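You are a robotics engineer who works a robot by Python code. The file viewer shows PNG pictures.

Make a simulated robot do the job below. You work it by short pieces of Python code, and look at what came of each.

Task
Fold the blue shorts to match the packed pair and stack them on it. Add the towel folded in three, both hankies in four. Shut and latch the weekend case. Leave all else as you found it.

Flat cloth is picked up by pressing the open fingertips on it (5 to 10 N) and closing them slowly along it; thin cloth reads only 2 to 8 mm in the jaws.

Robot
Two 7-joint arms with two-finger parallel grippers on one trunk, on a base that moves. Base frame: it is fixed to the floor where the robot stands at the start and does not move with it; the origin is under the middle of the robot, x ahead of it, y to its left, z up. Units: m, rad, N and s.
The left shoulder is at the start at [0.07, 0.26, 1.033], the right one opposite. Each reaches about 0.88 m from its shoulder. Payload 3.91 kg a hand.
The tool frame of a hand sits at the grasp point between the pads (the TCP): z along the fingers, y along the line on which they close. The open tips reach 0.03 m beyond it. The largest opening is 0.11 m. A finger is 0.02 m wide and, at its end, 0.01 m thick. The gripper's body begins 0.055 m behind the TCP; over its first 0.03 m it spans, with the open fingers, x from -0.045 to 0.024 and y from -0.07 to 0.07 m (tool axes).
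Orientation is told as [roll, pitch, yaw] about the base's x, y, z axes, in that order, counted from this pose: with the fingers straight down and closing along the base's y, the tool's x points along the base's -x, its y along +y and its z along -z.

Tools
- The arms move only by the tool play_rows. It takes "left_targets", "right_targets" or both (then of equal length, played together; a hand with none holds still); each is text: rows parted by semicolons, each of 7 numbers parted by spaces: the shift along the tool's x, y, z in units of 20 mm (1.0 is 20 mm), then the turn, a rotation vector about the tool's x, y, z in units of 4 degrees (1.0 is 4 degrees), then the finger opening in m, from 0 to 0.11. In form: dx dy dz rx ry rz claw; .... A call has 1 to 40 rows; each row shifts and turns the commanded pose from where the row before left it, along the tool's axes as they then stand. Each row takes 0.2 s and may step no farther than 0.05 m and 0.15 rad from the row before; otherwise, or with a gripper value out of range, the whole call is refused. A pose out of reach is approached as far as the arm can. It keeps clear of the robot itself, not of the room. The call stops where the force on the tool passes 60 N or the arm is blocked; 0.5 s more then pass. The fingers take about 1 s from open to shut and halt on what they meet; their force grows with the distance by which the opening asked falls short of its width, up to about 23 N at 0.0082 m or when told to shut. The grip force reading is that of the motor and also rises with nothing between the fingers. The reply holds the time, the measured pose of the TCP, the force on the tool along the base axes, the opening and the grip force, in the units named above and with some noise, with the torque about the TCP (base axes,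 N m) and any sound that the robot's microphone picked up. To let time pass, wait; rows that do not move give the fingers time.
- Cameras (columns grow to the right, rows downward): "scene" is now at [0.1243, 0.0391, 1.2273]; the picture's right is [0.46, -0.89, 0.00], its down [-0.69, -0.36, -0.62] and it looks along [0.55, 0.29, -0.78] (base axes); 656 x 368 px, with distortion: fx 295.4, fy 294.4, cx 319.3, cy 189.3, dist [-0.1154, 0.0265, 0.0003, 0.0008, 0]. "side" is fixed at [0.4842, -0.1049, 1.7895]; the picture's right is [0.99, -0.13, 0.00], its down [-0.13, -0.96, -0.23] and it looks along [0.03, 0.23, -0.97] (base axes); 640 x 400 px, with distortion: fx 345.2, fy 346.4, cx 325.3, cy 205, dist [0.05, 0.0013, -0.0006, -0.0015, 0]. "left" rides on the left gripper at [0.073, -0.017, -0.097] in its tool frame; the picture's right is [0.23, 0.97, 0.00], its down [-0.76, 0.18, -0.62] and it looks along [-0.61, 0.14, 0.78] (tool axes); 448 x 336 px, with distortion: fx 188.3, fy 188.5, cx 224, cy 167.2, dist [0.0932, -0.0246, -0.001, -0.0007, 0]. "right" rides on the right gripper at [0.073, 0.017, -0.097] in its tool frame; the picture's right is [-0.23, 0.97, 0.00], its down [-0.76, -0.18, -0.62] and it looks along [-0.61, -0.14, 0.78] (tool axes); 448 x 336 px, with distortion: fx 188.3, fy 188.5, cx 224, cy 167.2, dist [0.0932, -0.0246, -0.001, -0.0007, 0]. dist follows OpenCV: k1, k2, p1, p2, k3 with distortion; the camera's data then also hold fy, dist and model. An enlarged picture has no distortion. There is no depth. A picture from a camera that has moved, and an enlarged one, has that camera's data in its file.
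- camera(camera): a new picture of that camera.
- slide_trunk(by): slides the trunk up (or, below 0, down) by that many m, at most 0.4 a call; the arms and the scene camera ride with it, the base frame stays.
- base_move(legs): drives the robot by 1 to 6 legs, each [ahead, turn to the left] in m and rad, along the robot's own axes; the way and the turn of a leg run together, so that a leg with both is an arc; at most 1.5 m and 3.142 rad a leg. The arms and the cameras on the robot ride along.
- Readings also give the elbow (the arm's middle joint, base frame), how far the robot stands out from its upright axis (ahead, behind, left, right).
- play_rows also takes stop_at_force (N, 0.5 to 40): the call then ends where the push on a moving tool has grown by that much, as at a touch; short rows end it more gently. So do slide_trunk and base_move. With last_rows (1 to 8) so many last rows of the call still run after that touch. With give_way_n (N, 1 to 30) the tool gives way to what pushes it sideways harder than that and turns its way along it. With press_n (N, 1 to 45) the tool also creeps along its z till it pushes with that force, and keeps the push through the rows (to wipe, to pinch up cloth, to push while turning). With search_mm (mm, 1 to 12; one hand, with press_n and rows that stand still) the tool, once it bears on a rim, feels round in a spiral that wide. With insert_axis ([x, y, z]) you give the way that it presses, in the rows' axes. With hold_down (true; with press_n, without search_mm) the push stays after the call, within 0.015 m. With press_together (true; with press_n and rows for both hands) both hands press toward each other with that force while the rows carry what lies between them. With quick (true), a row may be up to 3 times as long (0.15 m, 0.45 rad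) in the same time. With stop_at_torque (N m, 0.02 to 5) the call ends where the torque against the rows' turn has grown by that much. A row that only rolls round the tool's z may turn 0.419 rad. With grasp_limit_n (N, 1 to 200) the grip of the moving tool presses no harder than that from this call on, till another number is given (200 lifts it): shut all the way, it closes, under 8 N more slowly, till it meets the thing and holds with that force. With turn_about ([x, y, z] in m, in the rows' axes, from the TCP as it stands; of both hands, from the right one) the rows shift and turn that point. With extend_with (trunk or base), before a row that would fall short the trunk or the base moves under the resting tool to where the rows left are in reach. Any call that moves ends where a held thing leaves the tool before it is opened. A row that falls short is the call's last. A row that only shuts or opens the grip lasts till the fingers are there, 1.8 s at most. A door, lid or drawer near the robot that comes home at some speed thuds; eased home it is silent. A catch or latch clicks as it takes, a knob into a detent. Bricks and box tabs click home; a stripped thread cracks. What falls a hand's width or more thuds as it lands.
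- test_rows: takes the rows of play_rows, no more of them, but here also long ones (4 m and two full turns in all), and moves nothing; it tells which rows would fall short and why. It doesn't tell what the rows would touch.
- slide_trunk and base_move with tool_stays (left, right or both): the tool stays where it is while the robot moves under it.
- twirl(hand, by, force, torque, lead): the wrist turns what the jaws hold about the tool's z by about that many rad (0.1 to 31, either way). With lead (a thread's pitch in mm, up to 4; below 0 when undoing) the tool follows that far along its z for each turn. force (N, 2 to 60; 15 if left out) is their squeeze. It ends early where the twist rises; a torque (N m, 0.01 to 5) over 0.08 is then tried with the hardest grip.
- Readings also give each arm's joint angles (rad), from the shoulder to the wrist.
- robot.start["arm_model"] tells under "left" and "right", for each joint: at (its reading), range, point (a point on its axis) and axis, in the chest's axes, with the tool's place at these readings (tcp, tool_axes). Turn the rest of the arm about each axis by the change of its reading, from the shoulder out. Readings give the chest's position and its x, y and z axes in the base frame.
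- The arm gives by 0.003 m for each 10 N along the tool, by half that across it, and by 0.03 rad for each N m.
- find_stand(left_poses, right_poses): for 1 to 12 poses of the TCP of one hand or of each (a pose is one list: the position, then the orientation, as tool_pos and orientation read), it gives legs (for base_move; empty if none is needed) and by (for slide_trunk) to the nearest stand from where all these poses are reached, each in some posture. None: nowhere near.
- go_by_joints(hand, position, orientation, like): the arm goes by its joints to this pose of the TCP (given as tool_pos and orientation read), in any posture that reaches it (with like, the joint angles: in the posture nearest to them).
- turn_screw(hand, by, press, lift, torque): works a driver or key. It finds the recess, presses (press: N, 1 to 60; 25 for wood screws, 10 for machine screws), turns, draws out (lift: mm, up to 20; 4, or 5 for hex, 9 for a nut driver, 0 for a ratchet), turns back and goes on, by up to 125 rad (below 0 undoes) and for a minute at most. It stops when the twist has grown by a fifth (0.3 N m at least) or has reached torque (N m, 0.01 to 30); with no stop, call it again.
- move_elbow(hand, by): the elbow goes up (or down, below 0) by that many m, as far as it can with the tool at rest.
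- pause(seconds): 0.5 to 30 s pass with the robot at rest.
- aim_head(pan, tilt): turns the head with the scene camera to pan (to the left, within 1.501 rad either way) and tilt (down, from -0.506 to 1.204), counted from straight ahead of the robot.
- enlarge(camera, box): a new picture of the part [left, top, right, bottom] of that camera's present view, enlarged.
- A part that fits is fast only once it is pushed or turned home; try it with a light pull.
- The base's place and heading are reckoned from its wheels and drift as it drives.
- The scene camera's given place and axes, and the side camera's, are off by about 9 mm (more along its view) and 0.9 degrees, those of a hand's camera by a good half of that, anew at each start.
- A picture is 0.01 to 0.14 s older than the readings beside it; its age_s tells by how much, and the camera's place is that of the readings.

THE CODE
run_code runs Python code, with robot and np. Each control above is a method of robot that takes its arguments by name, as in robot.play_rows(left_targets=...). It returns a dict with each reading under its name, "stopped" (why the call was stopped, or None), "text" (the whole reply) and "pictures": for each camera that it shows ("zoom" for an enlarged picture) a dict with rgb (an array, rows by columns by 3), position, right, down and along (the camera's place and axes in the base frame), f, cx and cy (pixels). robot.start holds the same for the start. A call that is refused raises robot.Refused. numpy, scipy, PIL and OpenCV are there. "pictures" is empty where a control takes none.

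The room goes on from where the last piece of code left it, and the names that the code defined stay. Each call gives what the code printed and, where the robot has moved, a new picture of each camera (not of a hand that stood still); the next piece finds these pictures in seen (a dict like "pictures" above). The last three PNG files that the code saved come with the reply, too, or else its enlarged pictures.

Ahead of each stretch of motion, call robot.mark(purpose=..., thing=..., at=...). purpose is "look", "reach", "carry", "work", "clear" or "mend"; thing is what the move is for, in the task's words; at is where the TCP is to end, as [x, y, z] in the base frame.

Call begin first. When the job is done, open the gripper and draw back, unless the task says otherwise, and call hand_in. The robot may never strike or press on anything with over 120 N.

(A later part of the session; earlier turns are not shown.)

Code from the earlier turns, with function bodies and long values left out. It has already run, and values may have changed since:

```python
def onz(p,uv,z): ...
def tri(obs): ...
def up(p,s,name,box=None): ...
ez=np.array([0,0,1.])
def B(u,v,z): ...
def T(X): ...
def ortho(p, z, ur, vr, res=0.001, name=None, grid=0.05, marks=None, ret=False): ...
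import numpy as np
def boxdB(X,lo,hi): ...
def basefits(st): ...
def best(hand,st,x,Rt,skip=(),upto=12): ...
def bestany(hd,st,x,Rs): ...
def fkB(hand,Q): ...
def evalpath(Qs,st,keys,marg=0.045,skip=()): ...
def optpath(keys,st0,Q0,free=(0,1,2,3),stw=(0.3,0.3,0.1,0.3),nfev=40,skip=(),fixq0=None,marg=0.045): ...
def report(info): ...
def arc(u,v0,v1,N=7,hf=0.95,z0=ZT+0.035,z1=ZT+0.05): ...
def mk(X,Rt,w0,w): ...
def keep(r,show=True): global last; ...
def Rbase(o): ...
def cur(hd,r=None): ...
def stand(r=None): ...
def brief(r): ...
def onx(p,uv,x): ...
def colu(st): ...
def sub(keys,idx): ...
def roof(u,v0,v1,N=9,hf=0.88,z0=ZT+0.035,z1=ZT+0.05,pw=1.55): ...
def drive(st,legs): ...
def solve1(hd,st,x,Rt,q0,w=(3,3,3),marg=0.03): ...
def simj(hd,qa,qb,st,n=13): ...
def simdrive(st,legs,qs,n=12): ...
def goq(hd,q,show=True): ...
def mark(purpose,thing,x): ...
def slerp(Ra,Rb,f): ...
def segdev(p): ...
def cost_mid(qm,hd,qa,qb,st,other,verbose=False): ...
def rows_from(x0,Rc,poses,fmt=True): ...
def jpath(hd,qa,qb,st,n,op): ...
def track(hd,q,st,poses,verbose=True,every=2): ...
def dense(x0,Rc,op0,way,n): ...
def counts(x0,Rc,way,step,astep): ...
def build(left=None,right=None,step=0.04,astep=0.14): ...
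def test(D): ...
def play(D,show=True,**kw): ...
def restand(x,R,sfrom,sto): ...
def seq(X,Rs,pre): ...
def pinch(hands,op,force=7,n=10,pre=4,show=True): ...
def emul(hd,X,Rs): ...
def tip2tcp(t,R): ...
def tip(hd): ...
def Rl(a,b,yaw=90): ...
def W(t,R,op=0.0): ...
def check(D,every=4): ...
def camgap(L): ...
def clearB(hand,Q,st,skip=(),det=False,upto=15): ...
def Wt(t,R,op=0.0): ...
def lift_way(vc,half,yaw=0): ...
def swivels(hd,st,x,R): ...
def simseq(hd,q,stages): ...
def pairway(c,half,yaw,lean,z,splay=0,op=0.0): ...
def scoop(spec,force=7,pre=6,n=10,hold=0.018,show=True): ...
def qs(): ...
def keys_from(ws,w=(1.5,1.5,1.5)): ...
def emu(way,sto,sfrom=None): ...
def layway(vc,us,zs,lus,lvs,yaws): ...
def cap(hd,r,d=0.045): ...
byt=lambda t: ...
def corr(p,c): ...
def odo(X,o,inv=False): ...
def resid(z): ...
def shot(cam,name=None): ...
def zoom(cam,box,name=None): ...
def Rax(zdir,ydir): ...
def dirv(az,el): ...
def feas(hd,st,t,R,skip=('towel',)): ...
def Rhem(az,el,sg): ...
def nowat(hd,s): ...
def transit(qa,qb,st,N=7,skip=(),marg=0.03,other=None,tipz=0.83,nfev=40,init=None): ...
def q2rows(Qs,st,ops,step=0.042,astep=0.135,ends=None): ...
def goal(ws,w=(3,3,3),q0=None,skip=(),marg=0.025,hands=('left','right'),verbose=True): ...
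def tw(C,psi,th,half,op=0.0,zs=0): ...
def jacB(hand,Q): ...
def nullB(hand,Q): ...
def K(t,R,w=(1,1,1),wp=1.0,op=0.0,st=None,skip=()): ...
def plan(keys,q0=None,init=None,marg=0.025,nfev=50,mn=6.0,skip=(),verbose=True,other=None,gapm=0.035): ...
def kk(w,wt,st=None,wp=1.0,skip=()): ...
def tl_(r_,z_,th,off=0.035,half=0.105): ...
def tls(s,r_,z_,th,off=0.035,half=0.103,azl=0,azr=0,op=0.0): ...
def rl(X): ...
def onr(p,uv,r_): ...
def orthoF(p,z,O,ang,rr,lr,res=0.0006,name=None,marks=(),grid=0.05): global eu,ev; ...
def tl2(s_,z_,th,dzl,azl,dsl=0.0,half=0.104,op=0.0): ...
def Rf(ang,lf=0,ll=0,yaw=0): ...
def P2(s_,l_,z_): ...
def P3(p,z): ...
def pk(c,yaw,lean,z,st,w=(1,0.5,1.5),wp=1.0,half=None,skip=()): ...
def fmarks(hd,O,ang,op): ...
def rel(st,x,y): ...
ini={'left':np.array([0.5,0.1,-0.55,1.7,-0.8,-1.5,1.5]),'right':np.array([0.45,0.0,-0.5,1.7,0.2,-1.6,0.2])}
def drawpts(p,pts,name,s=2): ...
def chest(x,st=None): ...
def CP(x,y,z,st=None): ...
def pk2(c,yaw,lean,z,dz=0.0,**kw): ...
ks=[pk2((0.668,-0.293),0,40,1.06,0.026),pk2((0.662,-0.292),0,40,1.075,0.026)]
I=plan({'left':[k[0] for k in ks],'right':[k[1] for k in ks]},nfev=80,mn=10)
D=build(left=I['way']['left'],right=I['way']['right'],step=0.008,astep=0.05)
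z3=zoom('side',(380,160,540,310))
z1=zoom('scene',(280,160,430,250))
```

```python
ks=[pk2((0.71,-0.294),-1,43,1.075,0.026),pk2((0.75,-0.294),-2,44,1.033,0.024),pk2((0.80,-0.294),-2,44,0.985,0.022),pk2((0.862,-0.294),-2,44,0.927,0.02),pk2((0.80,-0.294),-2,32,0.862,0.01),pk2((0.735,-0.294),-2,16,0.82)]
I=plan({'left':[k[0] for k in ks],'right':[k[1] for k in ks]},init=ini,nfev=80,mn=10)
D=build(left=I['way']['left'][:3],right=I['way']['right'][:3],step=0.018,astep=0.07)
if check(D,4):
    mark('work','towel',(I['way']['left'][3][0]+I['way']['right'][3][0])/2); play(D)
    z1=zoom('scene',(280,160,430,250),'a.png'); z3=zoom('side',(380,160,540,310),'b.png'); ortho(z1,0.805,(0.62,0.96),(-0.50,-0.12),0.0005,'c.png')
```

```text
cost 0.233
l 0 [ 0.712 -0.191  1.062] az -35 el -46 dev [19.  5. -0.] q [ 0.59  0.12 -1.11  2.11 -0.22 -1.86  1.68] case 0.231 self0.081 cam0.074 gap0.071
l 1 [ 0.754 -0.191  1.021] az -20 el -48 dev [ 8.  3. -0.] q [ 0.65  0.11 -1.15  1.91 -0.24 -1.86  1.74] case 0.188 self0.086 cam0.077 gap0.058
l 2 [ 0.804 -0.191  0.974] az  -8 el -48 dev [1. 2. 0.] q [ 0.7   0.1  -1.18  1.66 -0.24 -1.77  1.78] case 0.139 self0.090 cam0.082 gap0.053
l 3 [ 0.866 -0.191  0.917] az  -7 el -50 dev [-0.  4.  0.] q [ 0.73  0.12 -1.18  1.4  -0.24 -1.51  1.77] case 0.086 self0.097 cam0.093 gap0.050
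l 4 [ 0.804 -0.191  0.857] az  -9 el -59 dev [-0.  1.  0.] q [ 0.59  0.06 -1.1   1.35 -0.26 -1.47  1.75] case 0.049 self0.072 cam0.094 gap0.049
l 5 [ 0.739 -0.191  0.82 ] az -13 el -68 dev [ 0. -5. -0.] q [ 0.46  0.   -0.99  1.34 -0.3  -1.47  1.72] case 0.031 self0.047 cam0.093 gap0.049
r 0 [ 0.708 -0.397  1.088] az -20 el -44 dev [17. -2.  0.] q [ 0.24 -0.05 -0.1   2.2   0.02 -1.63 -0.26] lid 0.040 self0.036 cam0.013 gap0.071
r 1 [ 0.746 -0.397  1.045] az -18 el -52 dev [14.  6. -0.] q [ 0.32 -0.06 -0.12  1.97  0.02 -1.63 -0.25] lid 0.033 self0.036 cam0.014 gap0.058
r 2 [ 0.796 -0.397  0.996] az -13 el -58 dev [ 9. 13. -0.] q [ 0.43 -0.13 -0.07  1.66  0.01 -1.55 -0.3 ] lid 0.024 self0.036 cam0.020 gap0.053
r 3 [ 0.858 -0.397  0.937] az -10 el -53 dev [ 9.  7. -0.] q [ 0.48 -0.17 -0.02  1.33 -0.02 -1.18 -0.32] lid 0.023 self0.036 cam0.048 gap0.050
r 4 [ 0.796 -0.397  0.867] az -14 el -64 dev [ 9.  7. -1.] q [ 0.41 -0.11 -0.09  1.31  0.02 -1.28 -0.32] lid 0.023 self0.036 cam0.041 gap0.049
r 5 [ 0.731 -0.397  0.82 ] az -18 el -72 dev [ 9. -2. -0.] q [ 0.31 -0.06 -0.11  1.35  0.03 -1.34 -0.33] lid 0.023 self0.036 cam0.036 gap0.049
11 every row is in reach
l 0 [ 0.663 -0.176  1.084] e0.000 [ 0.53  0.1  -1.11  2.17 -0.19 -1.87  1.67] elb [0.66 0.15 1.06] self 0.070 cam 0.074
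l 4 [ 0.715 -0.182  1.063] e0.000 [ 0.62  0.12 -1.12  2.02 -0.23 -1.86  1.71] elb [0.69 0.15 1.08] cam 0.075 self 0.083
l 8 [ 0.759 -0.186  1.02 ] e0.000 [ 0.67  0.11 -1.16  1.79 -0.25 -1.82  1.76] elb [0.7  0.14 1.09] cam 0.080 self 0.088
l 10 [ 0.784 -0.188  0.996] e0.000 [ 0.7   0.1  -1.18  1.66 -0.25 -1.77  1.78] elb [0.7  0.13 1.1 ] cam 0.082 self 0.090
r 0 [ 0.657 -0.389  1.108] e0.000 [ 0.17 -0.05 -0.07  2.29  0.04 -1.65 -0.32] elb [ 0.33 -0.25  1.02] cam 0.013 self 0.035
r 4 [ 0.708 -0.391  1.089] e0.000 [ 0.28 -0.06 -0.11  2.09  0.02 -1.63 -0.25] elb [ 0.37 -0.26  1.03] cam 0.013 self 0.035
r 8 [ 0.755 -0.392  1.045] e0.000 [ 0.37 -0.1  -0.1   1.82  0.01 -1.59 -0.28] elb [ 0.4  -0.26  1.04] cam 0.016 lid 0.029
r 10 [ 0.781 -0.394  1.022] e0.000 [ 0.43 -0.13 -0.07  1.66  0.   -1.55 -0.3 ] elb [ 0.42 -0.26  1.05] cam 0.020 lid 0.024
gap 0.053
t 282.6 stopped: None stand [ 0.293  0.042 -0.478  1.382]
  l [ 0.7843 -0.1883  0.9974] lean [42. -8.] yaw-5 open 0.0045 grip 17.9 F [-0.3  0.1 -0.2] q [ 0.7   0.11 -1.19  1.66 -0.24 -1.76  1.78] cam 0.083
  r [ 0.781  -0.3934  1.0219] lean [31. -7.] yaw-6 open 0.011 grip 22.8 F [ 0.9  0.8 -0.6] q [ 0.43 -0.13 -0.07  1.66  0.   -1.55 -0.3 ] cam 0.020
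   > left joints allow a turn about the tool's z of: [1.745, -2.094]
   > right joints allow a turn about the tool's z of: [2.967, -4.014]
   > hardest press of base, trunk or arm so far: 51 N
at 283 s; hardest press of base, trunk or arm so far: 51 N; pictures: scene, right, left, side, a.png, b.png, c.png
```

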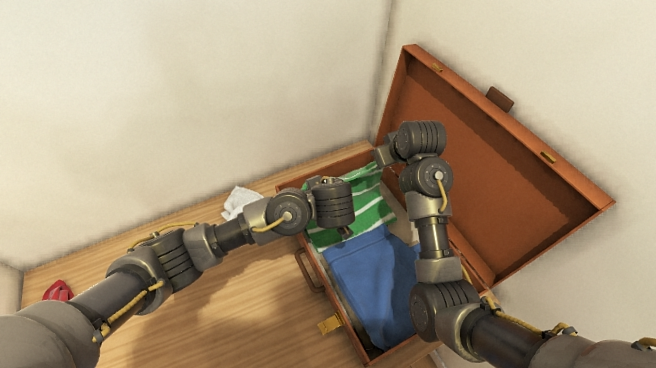

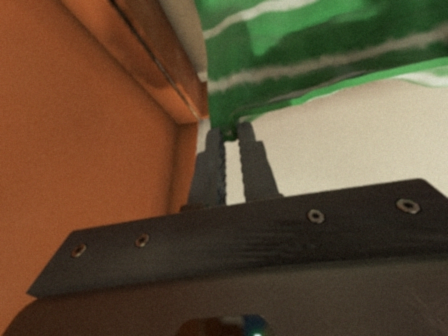

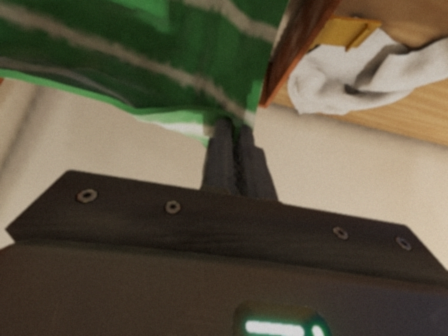

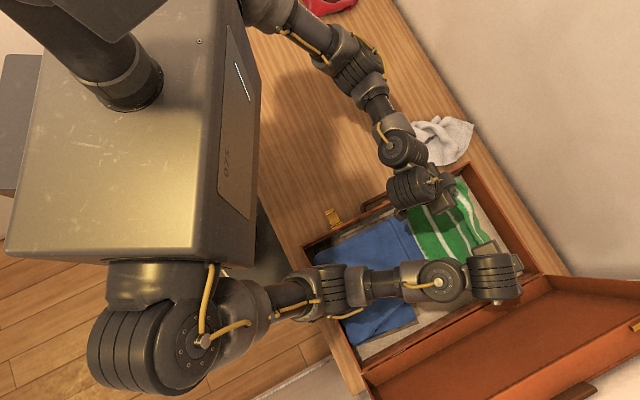

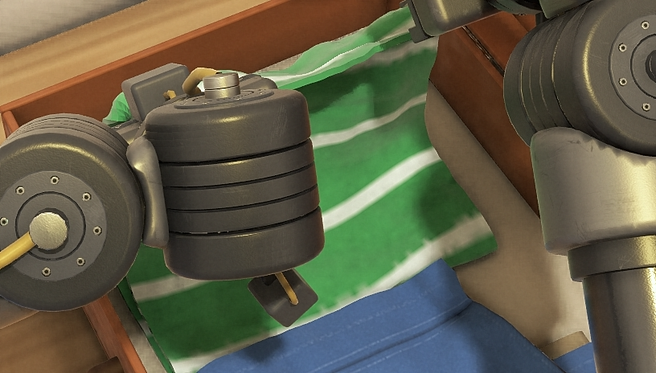

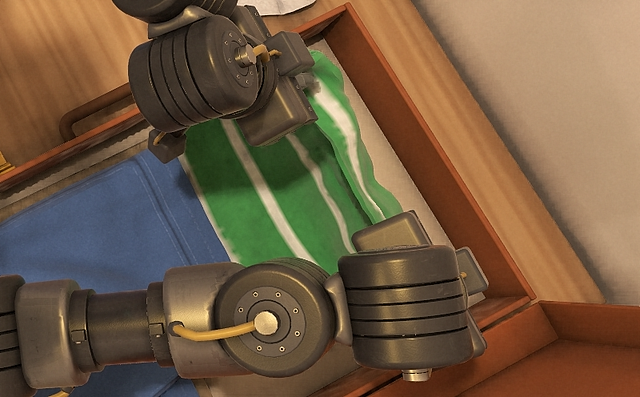

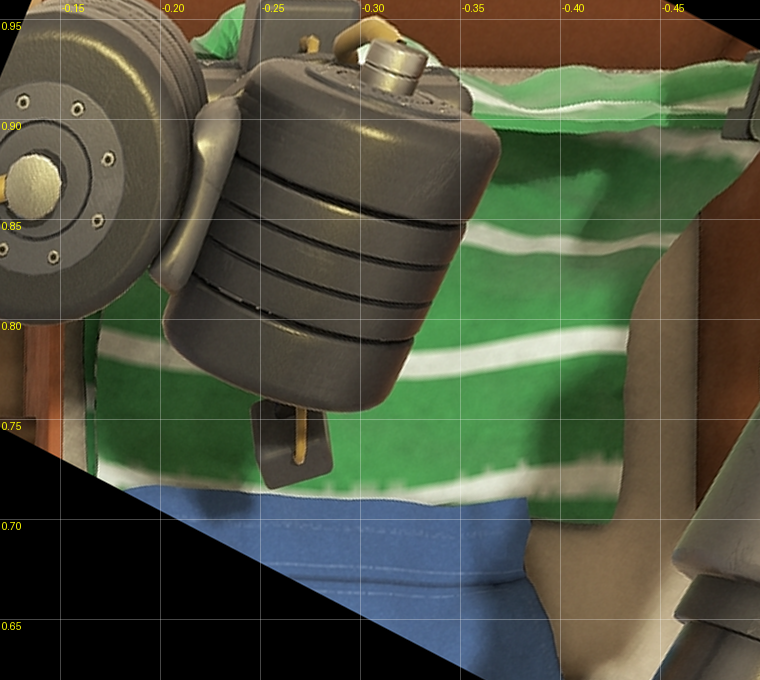

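```python
ks=[pk2((0.83,-0.295),-2,44,0.952,0.02),pk2((0.845,-0.295),-2,44,0.93,0.02),pk2((0.825,-0.295),-2,38,0.90,0.015),pk2((0.785,-0.295),-2,28,0.862,0.008),pk2((0.745,-0.295),-2,18,0.836,0.002)]
I=plan({'left':[k[0] for k in ks],'right':[k[1] for k in ks]},nfev=80,mn=10)
D=build(left=I['way']['left'],right=I['way']['right'],step=0.016,astep=0.07)
def gripper_pts(x,R,op):
    "corner points of fingers, body and camera of a hand (table frame)"
    P=[(a,s*(op/2+b),c) for a in(-0.01,0.01) for s in(-1,1) for b,c in((0.01,0.03),(0.014,0.0),(0.02,-0.055))]
    P+=[(a,b,c) for a in(-0.045,-0.01,0.024) for b in np.linspace(-0.07,0.07,8) for c in(-0.055,-0.085)]
    P+=[(0.073+a,b,-0.097+c) for a in(-0.018,0.018) for b in(-0.035,0.035) for c in(-0.018,0.018)]
    return np.array(P)@R.T+x
WALLS={'caseL':([0.408,-0.145,0.78],[0.942,-0.128,0.868]),'caseF':([0.928,-0.48,0.78],[0.944,-0.128,0.868]),'caseR':([0.408,-0.485,0.78],[0.942,-0.468,0.868]),'caseN':([0.406,-0.48,0.78],[0.42,-0.128,0.868]),'lidrim':([0.405,-0.56,0.868],[0.945,-0.485,1.0])}
def wallgap(way):
    o={}
    for k,(lo,hi) in WALLS.items():
        lo,hi=np.array(lo),np.array(hi); o[k]=min(np.linalg.norm(np.maximum(np.maximum(lo-P,P-hi),0),axis=1).min() for P in [gripper_pts(*w) for w in way]).round(3)
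    return o
print(wallgap(D['left']),wallgap(D['right'])); ok=check(D,4)
```

```text
cost 0.090
l 0 [ 0.834 -0.192  0.942] az  -7 el -48 dev [-0.  2.  0.] q [ 0.73  0.12 -1.22  1.52 -0.23 -1.64  1.81] case 0.105 self0.096 cam0.090 gap0.051
l 1 [ 0.849 -0.192  0.92 ] az  -7 el -49 dev [-0.  3.  0.] q [ 0.73  0.12 -1.22  1.44 -0.23 -1.55  1.81] case 0.086 self0.096 cam0.093 gap0.050
l 2 [ 0.829 -0.192  0.893] az  -8 el -54 dev [-0.  2.  0.] q [ 0.67  0.1  -1.16  1.41 -0.25 -1.52  1.78] case 0.071 self0.085 cam0.093 gap0.049
l 3 [ 0.789 -0.192  0.858] az -10 el -61 dev [-0. -1. -0.] q [ 0.56  0.05 -1.06  1.38 -0.28 -1.5   1.74] case 0.055 self0.066 cam0.093 gap0.048
l 4 [ 0.749 -0.192  0.835] az -12 el -67 dev [ 0. -4. -0.] q [ 0.48  0.   -0.97  1.37 -0.31 -1.5   1.7 ] case 0.046 self0.049 cam0.091 gap0.048
r 0 [ 0.826 -0.398  0.962] az -12 el -56 dev [ 9. 10. -1.] q [ 0.45 -0.14 -0.06  1.49  0.   -1.37 -0.31] lid 0.024 self0.036 cam0.034 gap0.051
r 1 [ 0.841 -0.398  0.94 ] az -11 el -55 dev [ 9.  9. -1.] q [ 0.46 -0.15 -0.05  1.39 -0.01 -1.26 -0.31] lid 0.023 self0.036 cam0.042 gap0.050
r 2 [ 0.821 -0.398  0.908] az -12 el -59 dev [ 9.  7. -1.] q [ 0.43 -0.13 -0.07  1.36  0.   -1.27 -0.31] lid 0.023 self0.036 cam0.042 gap0.049
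r 3 [ 0.781 -0.398  0.866] az -15 el -65 dev [ 9.  4. -1.] q [ 0.38 -0.09 -0.1   1.35  0.02 -1.31 -0.31] lid 0.023 self0.036 cam0.038 gap0.048
r 4 [ 0.741 -0.398  0.837] az -18 el -70 dev [ 9. -2. -0.] q [ 0.32 -0.06 -0.12  1.38  0.02 -1.35 -0.32] lid 0.023 self0.036 cam0.035 gap0.048
{'caseL': np.float64(0.03), 'caseF': np.float64(0.092), 'caseR': np.float64(0.218), 'caseN': np.float64(0.201), 'lidrim': np.float64(0.23)} {'caseL': np.float64(0.177), 'caseF': np.float64(0.106), 'caseR': np.float64(0.048), 'caseN': np.float64(0.201), 'lidrim': np.float64(0.025)}
15 every row is in reach
l 0 [ 0.794 -0.189  0.986] e0.000 [ 0.71  0.12 -1.2   1.62 -0.24 -1.72  1.79] elb [0.71 0.14 1.1 ] cam 0.085 self 0.093
l 4 [ 0.829 -0.189  0.943] e0.000 [ 0.73  0.12 -1.22  1.44 -0.23 -1.55  1.81] elb [0.71 0.14 1.11] case 0.068 cam 0.093
l 8 [ 0.802 -0.189  0.909] e0.000 [ 0.64  0.08 -1.13  1.4  -0.26 -1.52  1.77] elb [0.69 0.14 1.09] case 0.049 self 0.081
l 12 [ 0.762 -0.189  0.877] e0.000 [ 0.53  0.03 -1.03  1.38 -0.29 -1.5   1.73] elb [0.65 0.13 1.06] case 0.034 self 0.060
l 14 [ 0.737 -0.19   0.863] e0.000 [ 0.48  0.   -0.97  1.37 -0.31 -1.5   1.7 ] elb [0.63 0.13 1.05] case 0.028 self 0.049
r 0 [ 0.791 -0.394  1.01 ] e0.000 [ 0.44 -0.14 -0.06  1.61  0.   -1.49 -0.31] elb [ 0.43 -0.26  1.06] lid 0.024 cam 0.024
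r 4 [ 0.824 -0.395  0.965] e0.000 [ 0.46 -0.15 -0.05  1.39 -0.01 -1.26 -0.31] elb [ 0.43 -0.26  1.06] lid 0.023 self 0.036
r 8 [ 0.797 -0.395  0.923] e0.000 [ 0.42 -0.12 -0.08  1.36  0.01 -1.28 -0.32] elb [ 0.42 -0.26  1.05] lid 0.023 self 0.035
r 12 [ 0.757 -0.395  0.884] e0.000 [ 0.36 -0.08 -0.11  1.37  0.02 -1.33 -0.32] elb [ 0.39 -0.27  1.04] lid 0.023 self 0.036
r 14 [ 0.732 -0.395  0.865] e0.000 [ 0.32 -0.06 -0.11  1.38  0.02 -1.35 -0.32] elb [ 0.38 -0.27  1.03] lid 0.023 case 0.030
gap 0.048
at 283 s; hardest press of base, trunk or arm so far: 51 N; pictures: scene, side
```

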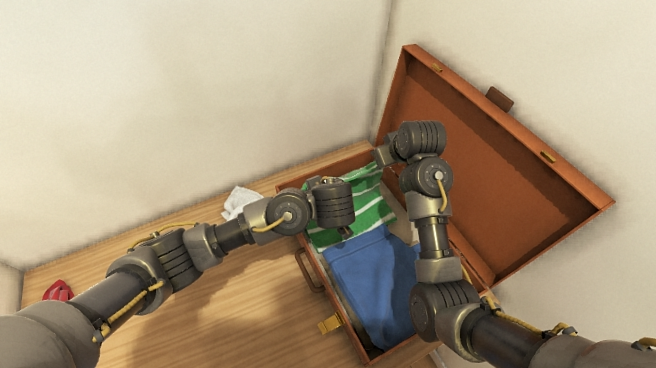

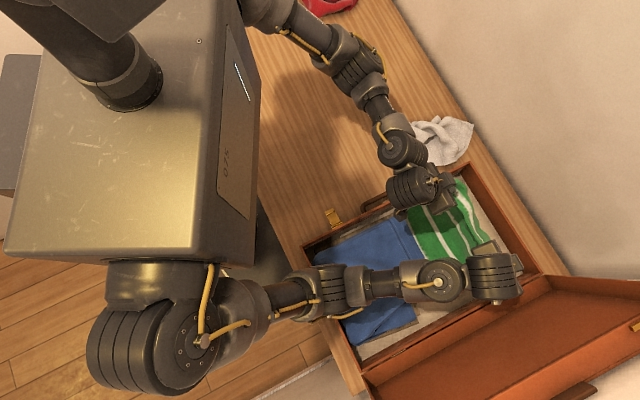

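```python
mark('work','towel',(I['way']['left'][-1][0]+I['way']['right'][-1][0])/2); play(D)
z1=zoom('scene',(280,160,430,250),'a.png'); z3=zoom('side',(380,160,540,310),'b.png'); ortho(z3,0.815,(0.62,0.96),(-0.50,-0.12),0.0005,'c.png')
```

```text
t 286.7 stopped: None stand [ 0.293  0.041 -0.478  1.382]
  l [ 0.737  -0.1899  0.8628] lean [22. -5.] yaw-2 open 0.0045 grip 18.6 F [-0.3  0.  -0.3] q [ 0.47 -0.   -0.97  1.37 -0.27 -1.51  1.67] case 0.028
  r [ 0.7317 -0.3954  0.8652] lean [19. -7.] yaw-4 open 0.011 grip 21.9 F [ 0.4  0.4 -0.5] q [ 0.32 -0.05 -0.12  1.38  0.01 -1.35 -0.3 ] lid 0.022
   > left joints allow a turn about the tool's z of: [6.283, -2.269]
   > right joints allow a turn about the tool's z of: [0.873, -5.411]
   > hardest press of base, trunk or arm so far: 51 N
at 287 s; hardest press of base, trunk or arm so far: 51 N; pictures: scene, right, left, side, a.png, b.png, c.png
```

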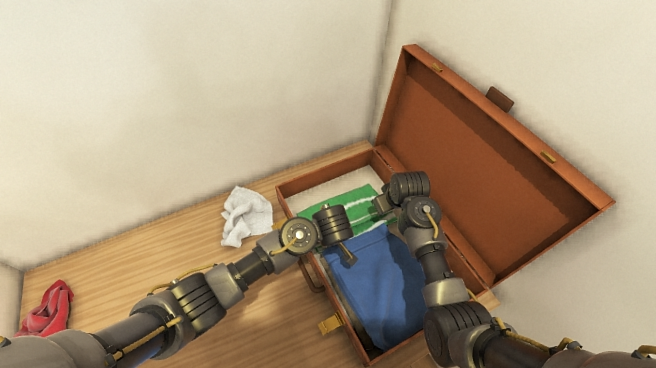

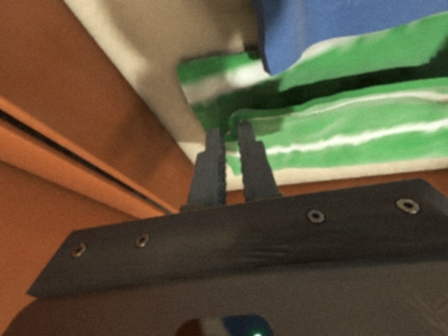

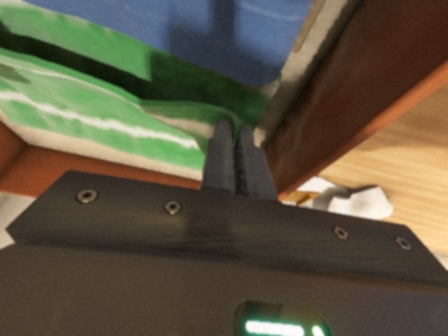

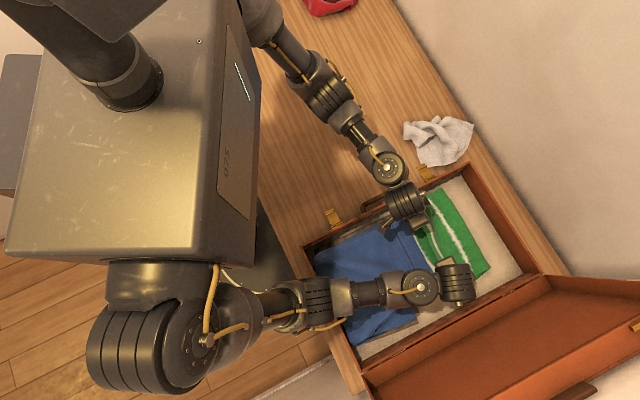

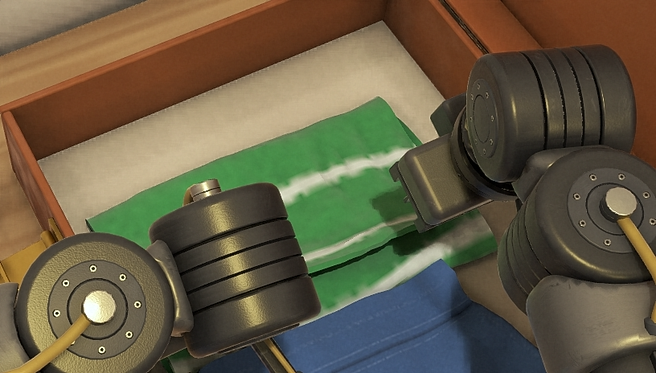

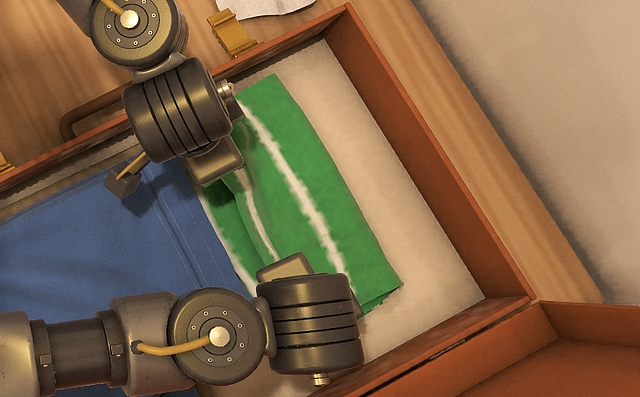

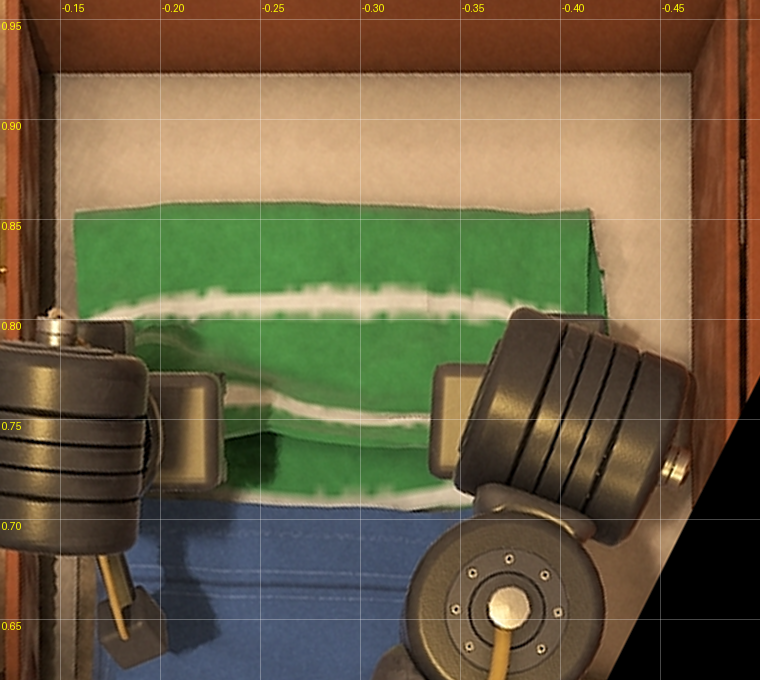

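```python
Rl0,Rr0=cur('left')[1],cur('right')[1]; RL=Rl(14,-3,-1); RR=Rl(14,-4,-3)
a=np.array([0.724,-0.190,0.819]); b=np.array([0.719,-0.400,0.819]); ev3=np.array([0,1.,0])
wl=[W(a+[0.008,0,0.006],RL),W(a,RL),W(a,RL,0.02),W(a+ev3*0.003,RL,0.026),W(a+ev3*0.009,RL,0.026),W(a+ev3*0.009+ez*0.03,RL,0.026),W(a+ez*0.075,Rl(20,-3,-1),0.026)]
wr=[W(b+[0.008,0,0.006],RR),W(b,RR),W(b,RR,0.024),W(b-ev3*0.004,RR,0.03),W(b-ev3*0.012,RR,0.03),W(b-ev3*0.012+ez*0.03,RR,0.03),W(b+ez*0.075+ev3*0.01,Rl(22,-6,-3),0.03)]
D=build(left=wl,right=wr,step=0.02,astep=0.07); print(wallgap(D['left']),wallgap(D['right'])); ok=check(D,3)
```

```text
{'caseL': np.float64(0.007), 'caseF': np.float64(0.175), 'caseR': np.float64(0.215), 'caseN': np.float64(0.192), 'lidrim': np.float64(0.229)} {'caseL': np.float64(0.178), 'caseF': np.float64(0.177), 'caseR': np.float64(0.029), 'caseN': np.float64(0.186), 'lidrim': np.float64(0.007)}
12 every row is in reach
l 0 [ 0.733 -0.189  0.86 ] e0.000 [ 0.44 -0.03 -0.9   1.36 -0.3  -1.52  1.63] elb [0.62 0.13 1.05] case 0.026 self 0.041
l 3 [ 0.717 -0.188  0.848] e0.000 [ 0.39 -0.07 -0.8   1.32 -0.33 -1.53  1.58] elb [0.6  0.12 1.04] case 0.016 self 0.028
l 6 [ 0.717 -0.179  0.848] e0.000 [ 0.38 -0.06 -0.79  1.36 -0.34 -1.54  1.58] elb [0.6  0.13 1.04] case 0.016 self 0.030
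l 9 [ 0.716 -0.182  0.893] e0.000 [ 0.38 -0.07 -0.77  1.49 -0.35 -1.67  1.58] elb [0.59 0.12 1.04] self 0.028 case 0.060
l 11 [ 0.714 -0.188  0.922] e0.000 [ 0.41 -0.06 -0.84  1.55 -0.35 -1.75  1.62] elb [0.6  0.12 1.05] self 0.032 cam 0.077
r 0 [ 0.728 -0.396  0.861] e0.000 [ 0.32 -0.06 -0.11  1.37  0.01 -1.38 -0.31] elb [ 0.38 -0.27  1.03] lid 0.020 case 0.027
r 3 [ 0.712 -0.398  0.848] e0.000 [ 0.32 -0.05 -0.08  1.35 -0.01 -1.42 -0.32] elb [ 0.38 -0.27  1.03] case 0.016 lid 0.016
r 6 [ 0.712 -0.41   0.848] e0.000 [ 0.33 -0.05 -0.05  1.33 -0.02 -1.41 -0.34] elb [ 0.38 -0.27  1.03] lid 0.004 case 0.016
r 9 [ 0.71  -0.402  0.893] e0.000 [ 0.3  -0.06 -0.06  1.5  -0.02 -1.51 -0.34] elb [ 0.37 -0.27  1.03] lid 0.013 cam 0.023
r 11 [ 0.708 -0.387  0.922] e0.000 [ 0.25 -0.07 -0.08  1.66 -0.02 -1.51 -0.32] elb [ 0.36 -0.25  1.02] cam 0.023 lid 0.030
gap 0.039
at 287 s; hardest press of base, trunk or arm so far: 51 N; pictures: scene, side
```

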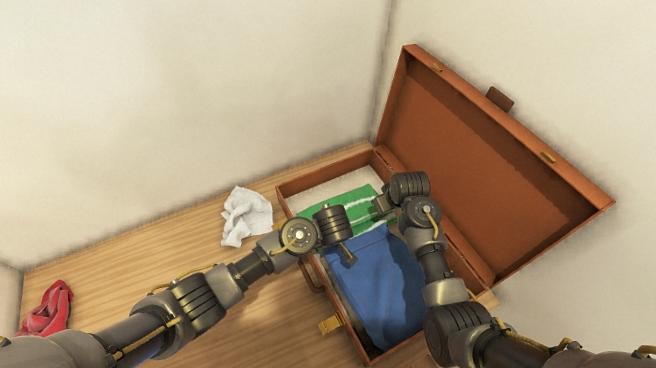

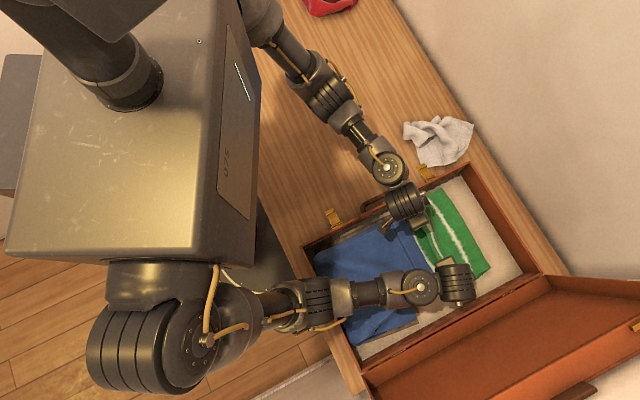

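```python
RL=Rl(17,-3,-1); RR=Rl(16,-10,-3)
a=np.array([0.724,-0.190,0.819]); b=np.array([0.719,-0.398,0.819])
wl=[W(a+[0.008,0,0.006],RL),W(a,RL),W(a,RL,0.02),W(a+ev3*0.003,RL,0.026),W(a+ev3*0.007,RL,0.026),W(a+ev3*0.007+ez*0.03,RL,0.026),W(a+ez*0.075,Rl(24,-5,-1),0.026)]
wr=[W(b+[0.008,0,0.006],RR),W(b,RR),W(b,RR,0.024),W(b-ev3*0.004,RR,0.03),W(b-ev3*0.010,RR,0.03),W(b-ev3*0.010+ez*0.03,RR,0.03),W(b+ez*0.075,Rl(22,-9,-3),0.03)]
D=build(left=wl,right=wr,step=0.02,astep=0.07); print(wallgap(D['left']),wallgap(D['right']))
if check(D,3):
    mark('clear','towel',(wl[-1][0]+wr[-1][0])/2); play(D)
    pa=shot('left'); pb=shot('right'); up(pa,2,'a.png'); up(pb,2,'b.png'); z3=zoom('side',(380,160,540,310)); ortho(z3,0.815,(0.62,0.96),(-0.50,-0.12),0.0005,'c.png')
```

```text
{'caseL': np.float64(0.009), 'caseF': np.float64(0.178), 'caseR': np.float64(0.215), 'caseN': np.float64(0.185), 'lidrim': np.float64(0.229)} {'caseL': np.float64(0.169), 'caseF': np.float64(0.178), 'caseR': np.float64(0.035), 'caseN': np.float64(0.182), 'lidrim': np.float64(0.021)}
11 every row is in reach
l 0 [ 0.73  -0.189  0.858] e0.000 [ 0.44 -0.02 -0.92  1.36 -0.29 -1.52  1.64] elb [0.62 0.13 1.05] case 0.025 self 0.041
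l 3 [ 0.715 -0.188  0.848] e0.000 [ 0.42 -0.05 -0.89  1.34 -0.3  -1.52  1.63] elb [0.61 0.12 1.05] case 0.015 self 0.034
l 6 [ 0.715 -0.181  0.863] e0.000 [ 0.4  -0.04 -0.86  1.41 -0.31 -1.57  1.62] elb [0.6  0.13 1.04] case 0.030 self 0.034
l 9 [ 0.713 -0.185  0.907] e0.000 [ 0.42 -0.02 -0.92  1.55 -0.31 -1.68  1.66] elb [0.61 0.13 1.05] self 0.040 case 0.072
l 10 [ 0.712 -0.187  0.921] e0.000 [ 0.45 -0.01 -0.96  1.59 -0.3  -1.71  1.7 ] elb [0.62 0.13 1.05] self 0.044 cam 0.082
r 0 [ 0.725 -0.394  0.859] e0.000 [ 0.31 -0.02 -0.19  1.38  0.05 -1.36 -0.28] elb [ 0.37 -0.28  1.03] case 0.023 lid 0.026
r 3 [ 0.711 -0.393  0.847] e0.000 [ 0.29  0.02 -0.26  1.39  0.09 -1.36 -0.25] elb [ 0.36 -0.28  1.03] case 0.010 lid 0.030
r 6 [ 0.711 -0.403  0.862] e0.000 [ 0.3   0.02 -0.23  1.43  0.07 -1.4  -0.27] elb [ 0.36 -0.29  1.03] lid 0.020 case 0.025
r 9 [ 0.709 -0.397  0.907] e0.000 [ 0.27  0.   -0.19  1.6   0.06 -1.48 -0.29] elb [ 0.35 -0.28  1.02] lid 0.025 cam 0.026
r 10 [ 0.708 -0.393  0.921] e0.000 [ 0.25 -0.01 -0.17  1.66  0.05 -1.49 -0.31] elb [ 0.35 -0.27  1.02] cam 0.025 lid 0.028
gap 0.040
t 289.7 stopped: None stand [ 0.293  0.042 -0.478  1.382]
  l [ 0.712  -0.1879  0.9217] lean [24. -5.] yaw-2 open 0.0256 grip 0.1 F [-0.1 -0.1 -0.5] q [ 0.45 -0.   -0.97  1.59 -0.27 -1.71  1.68] self 0.044
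  r [ 0.708  -0.3937  0.9213] lean [ 22. -10.] yaw-4 open 0.0301 grip 0.1 F [ 0.5  0.2 -0.3] q [ 0.25 -0.01 -0.17  1.66  0.04 -1.49 -0.3 ] cam 0.025
   > left joints allow a turn about the tool's z of: [2.269, -2.443]
   > right joints allow a turn about the tool's z of: [2.094, -5.411]
   > hardest press of base, trunk or arm so far: 51 N
at 290 s; hardest press of base, trunk or arm so far: 51 N; pictures: scene, right, left, side, a.png, b.png, c.png
```

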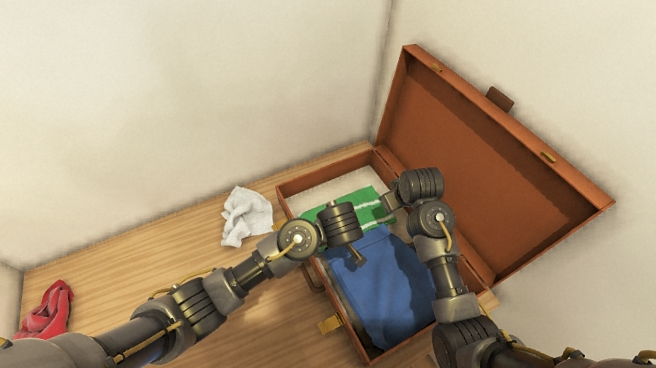

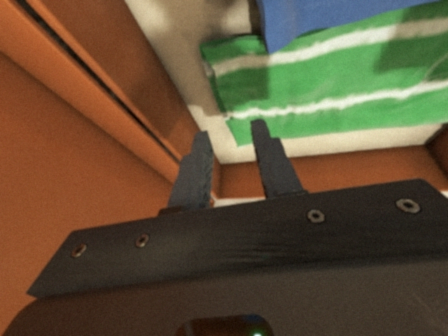

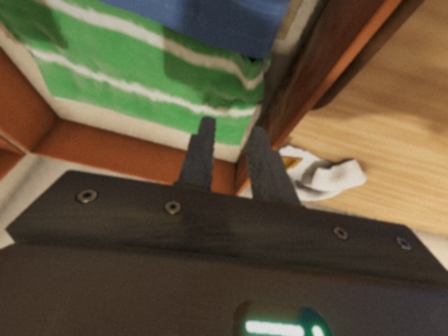

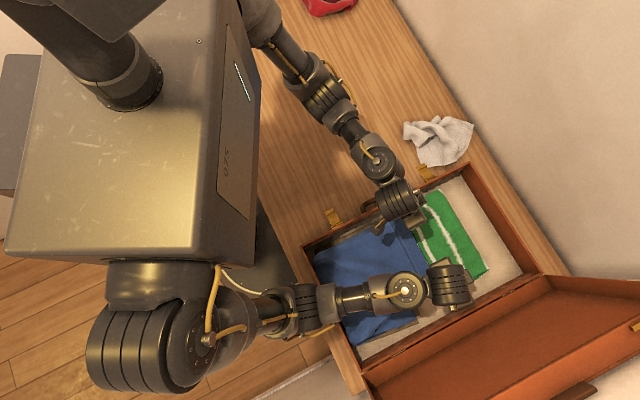

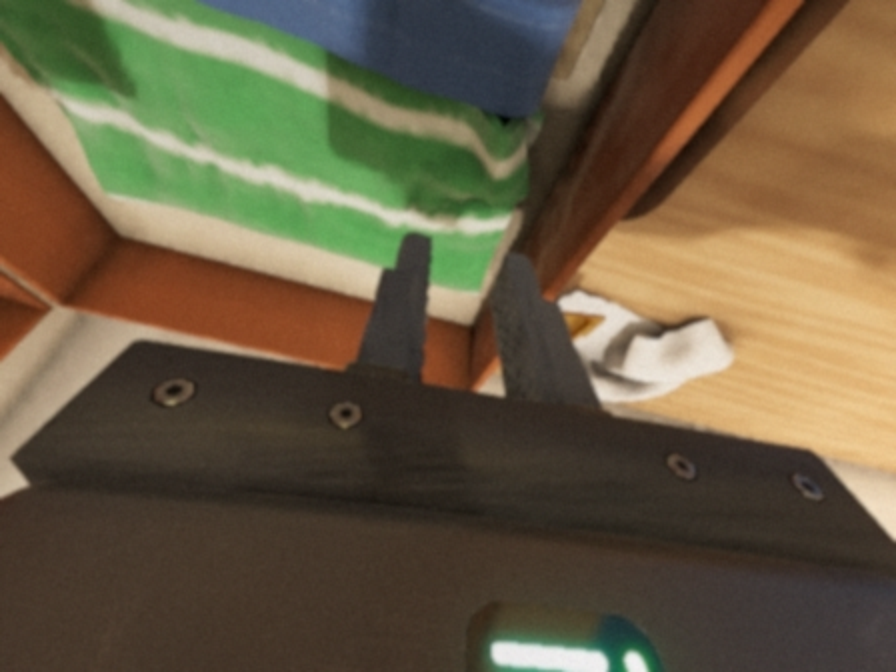

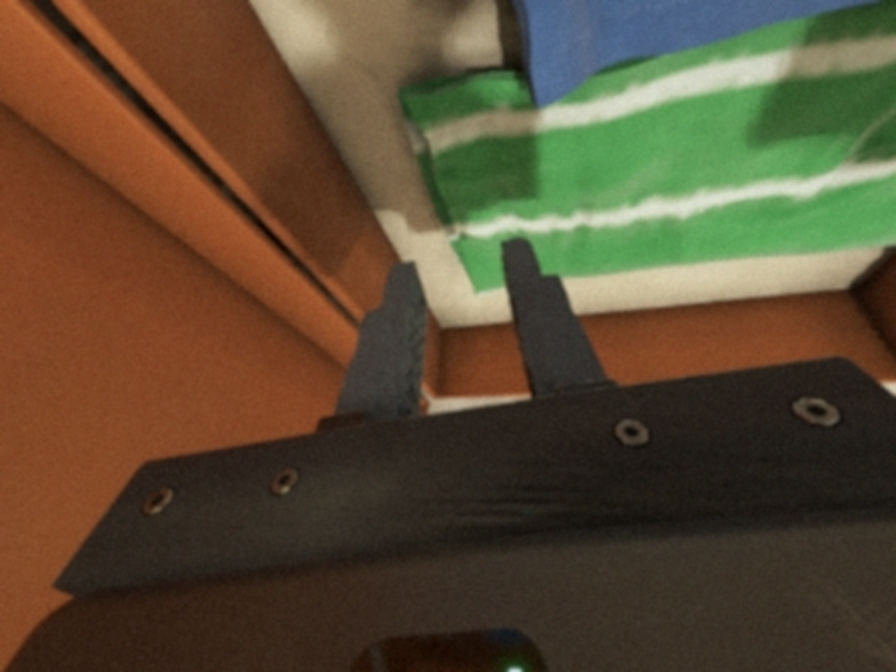

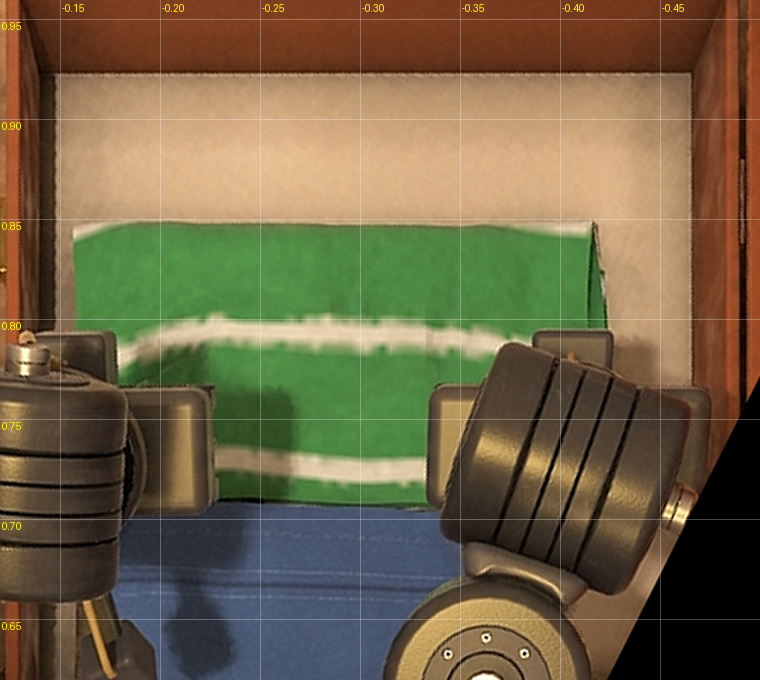

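```python
z5=zoom('left',(180,20,310,150)); up(z5,2,'a.png')
zw=zoom('side',(392,100,492,180),'b.png'); zw2=zoom('scene',(205,175,295,255),'c.png')
```

```text
at 290 s; hardest press of base, trunk or arm so far: 51 N; pictures: a.png, b.png, c.png
```

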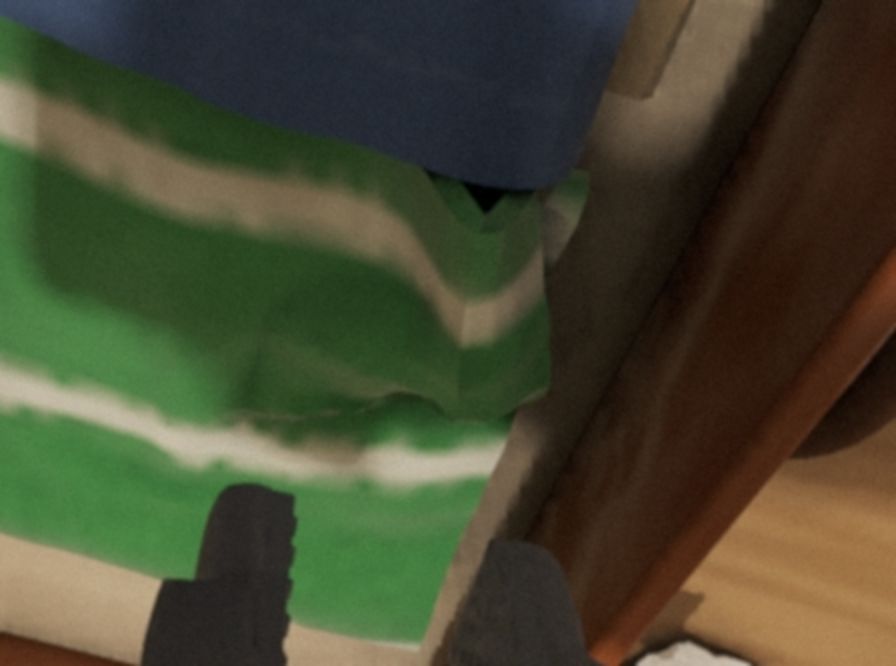

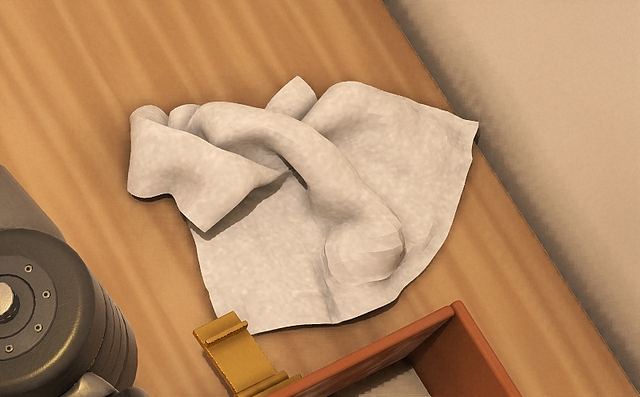

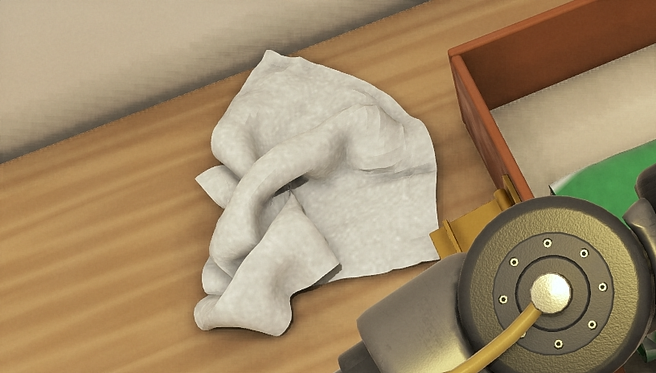

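```python
zs=dict(zw); zs['position']=np.array(zw['position'])+(B(-0.002,-0.007,0)-B(0,0,0))
for n,a,b in [('C1',(478,122),(268,50)),('C3',(203,232),(341,266)),('C4',(297,76),(195,178)),('flap pt',(287,170),(294,190)),('near pt',(130,195),(278,336))]:
    X,e=tri([(zs,a),(zw2,b)]); print(n,T(X).round(3),np.round(e,4))
print('C2',T(onz(zw2,(438,262),0.782)).round(3))
ortho(zs,0.79,(0.80,1.08),(-0.14,0.14),0.0004,'a.png',grid=0.05); ortho(zw2,0.79,(0.80,1.08),(-0.14,0.14),0.0004,'b.png',grid=0.05)
zr=zoom('scene',(5,265,95,355),'c.png')
```

```text
C1 [ 1.049 -0.034  0.805] [0.0016 0.0016]
C3 [ 0.858 -0.022  0.81 ] [0.0015 0.0015]
C4 [0.961 0.041 0.814] [0.0027 0.0027]
flap pt [ 0.917 -0.013  0.822] [0.0012 0.0012]
near pt [0.846 0.03  0.776] [0.0038 0.0038]
C2 [ 0.848 -0.08   0.782]
at 290 s; hardest press of base, trunk or arm so far: 51 N; pictures: a.png, b.png, c.png
```

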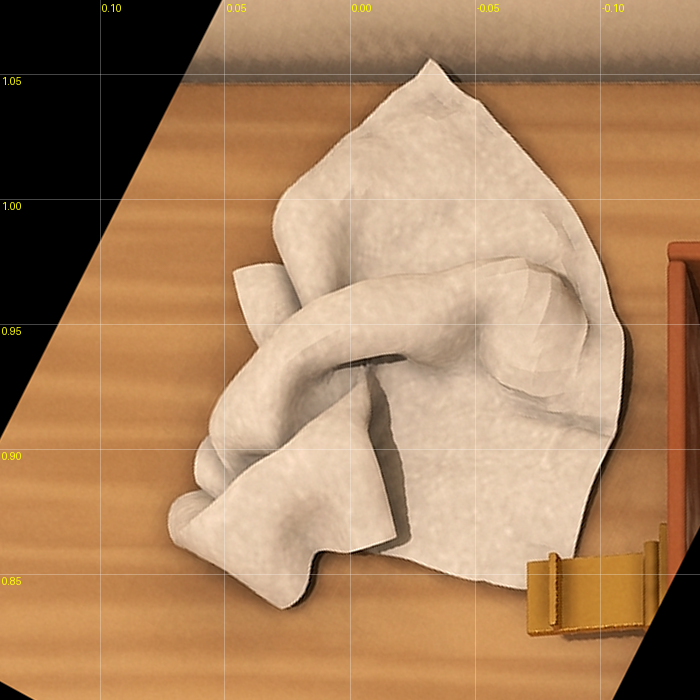

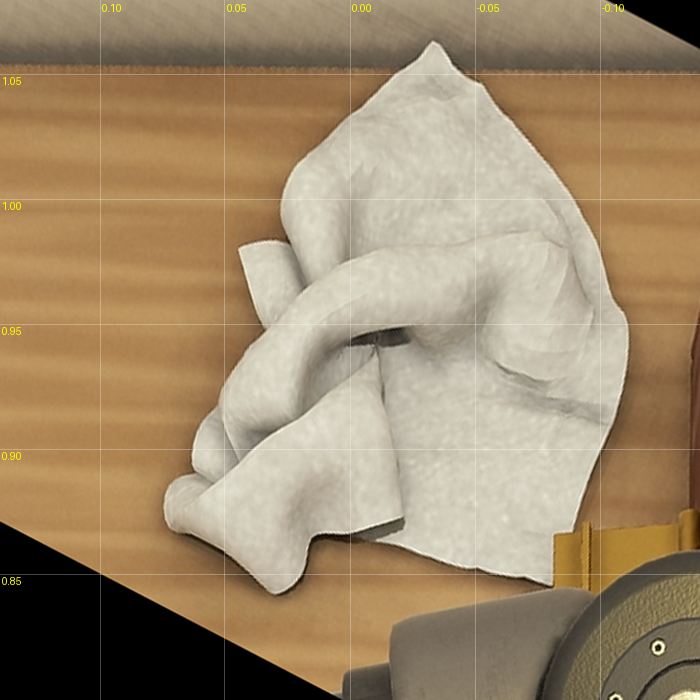

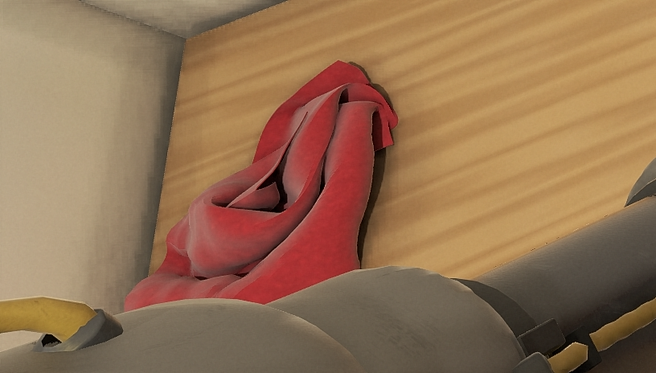

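```python
for z in (0.815,0.825,0.835): print(z,T(onz(z5,(232,160),z)).round(3),T(onz(z5,(244,112),z)).round(3),T(onz(z5,(272,130),z)).round(3),T(onz(z5,(200,198),z)).round(3))
print(z5['rgb'].shape, qs())
```

```text
0.815 [ 0.739 -0.182  0.815] [ 0.719 -0.184  0.815] [ 0.723 -0.172  0.815] [ 0.761 -0.19   0.815]
0.825 [ 0.731 -0.183  0.825] [ 0.713 -0.185  0.825] [ 0.716 -0.174  0.825] [ 0.752 -0.19   0.825]
0.835 [ 0.724 -0.184  0.835] [ 0.706 -0.186  0.835] [ 0.709 -0.175  0.835] [ 0.743 -0.191  0.835]
(333, 448, 3) {'left': array([ 0.447, -0.005, -0.967,  1.588, -0.272, -1.709,  1.679]), 'right': array([ 0.251, -0.012, -0.166,  1.655,  0.04 , -1.491, -0.302])}
at 290 s; hardest press of base, trunk or arm so far: 51 N; pictures: none, as the robot has not moved
```

```python
s1=stand(); Rg=Rl(55,0,-90); opH=0.034; Rp=Rl(14,-2,-1)
kl=[K((0.733,-0.184,0.85),Rp,(5,2,1)),K((0.733,-0.184,0.812),Rp,(5,2,1)),K((0.74,-0.17,0.90),Rl(25,-5,-15),(1,1,0.5),op=0.015),K((0.79,-0.06,0.915),Rl(42,-5,-55),(1,1,0.5),wp=0.5,op=opH),
    K((0.835,-0.009,0.825),Rg,(3,2,3),op=opH),K((0.88,-0.009,0.811),Rg,(3,2,3),op=opH),
    K((0.865,0.02,0.88),Rl(50,-10,-45),(1,1,1)),K((0.84,0.07,0.92),Rl(45,-15,0),(1,1,1)),K((0.80,0.12,0.90),Rl(45,-10,45),(1,1,1))]
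s2=np.array([s1[0],s1[1],0.2,s1[3]])
kl+=[K((0.70,0.26,0.87),Rf(0.2,45,-10,90),(1,1,1),st=s2)]
I=plan({'left':kl},nfev=80,mn=10,other={})
```

```text
cost 0.143
l 0 [ 0.733 -0.184  0.85 ] az  -7 el -72 dev [ 0. -4. -0.] q [ 0.41 -0.04 -0.85  1.43 -0.29 -1.62  1.59] case 0.064 self0.035 cam0.082 gap1.000
l 1 [ 0.733 -0.184  0.812] az  -8 el -73 dev [ 0. -3.  1.] q [ 0.42 -0.04 -0.87  1.31 -0.29 -1.5   1.59] case 0.027 self0.035 cam0.087 gap1.000
l 2 [ 0.74 -0.17  0.9 ] az -13 el -61 dev [ 0. -3. -0.] q [ 0.46  0.08 -1.    1.66 -0.37 -1.7   1.55] case 0.096 self0.061 cam0.077 gap1.000
l 3 [ 0.79  -0.06   0.915] az  -8 el -45 dev [-1. -3. -2.] q [ 0.6   0.4  -1.27  1.91 -0.64 -1.74  1.41] case 0.098 self0.130 cam0.068 gap1.000
l 4 [ 0.835 -0.009  0.825] az   1 el -35 dev [ 0.  1. -0.] q [ 0.83  0.32 -1.81  1.52 -0.85 -1.62  1.41] table 0.057 self0.132 cam0.074 gap1.000
l 5 [ 0.88  -0.009  0.811] az  -1 el -35 dev [ 0. -0. -0.] q [ 0.97  0.28 -2.05  1.4  -0.74 -1.42  1.48] table 0.043 self0.138 cam0.086 gap1.000
l 6 [0.865 0.02  0.88 ] az -11 el -40 dev [0. 1. 0.] q [ 1.09  0.56 -2.09  1.85 -0.35 -1.44  1.94] table 0.118 self0.183 cam0.102 gap1.000
l 7 [0.84 0.07 0.92] az -14 el -45 dev [-4.  2.  0.] q [ 1.08  0.79 -2.07  2.11 -0.01 -1.43  2.36] table 0.174 self0.183 cam0.113 gap1.000
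l 8 [0.8  0.12 0.9 ] az -10 el -53 dev [-8.  3.  1.] q [ 0.82  0.91 -1.91  2.19  0.31 -1.43  2.68] rail 0.156 self0.163 cam0.117 gap1.000
l 9 [0.7  0.26 0.87] az  -4 el -47 dev [-4.  1.  1.] q [ 0.75  0.61 -1.94  1.99  0.63 -1.15  2.85] rail 0.081 self0.172 cam0.125 gap1.000
at 290 s; hardest press of base, trunk or arm so far: 51 N; pictures: none, as the robot has not moved
```

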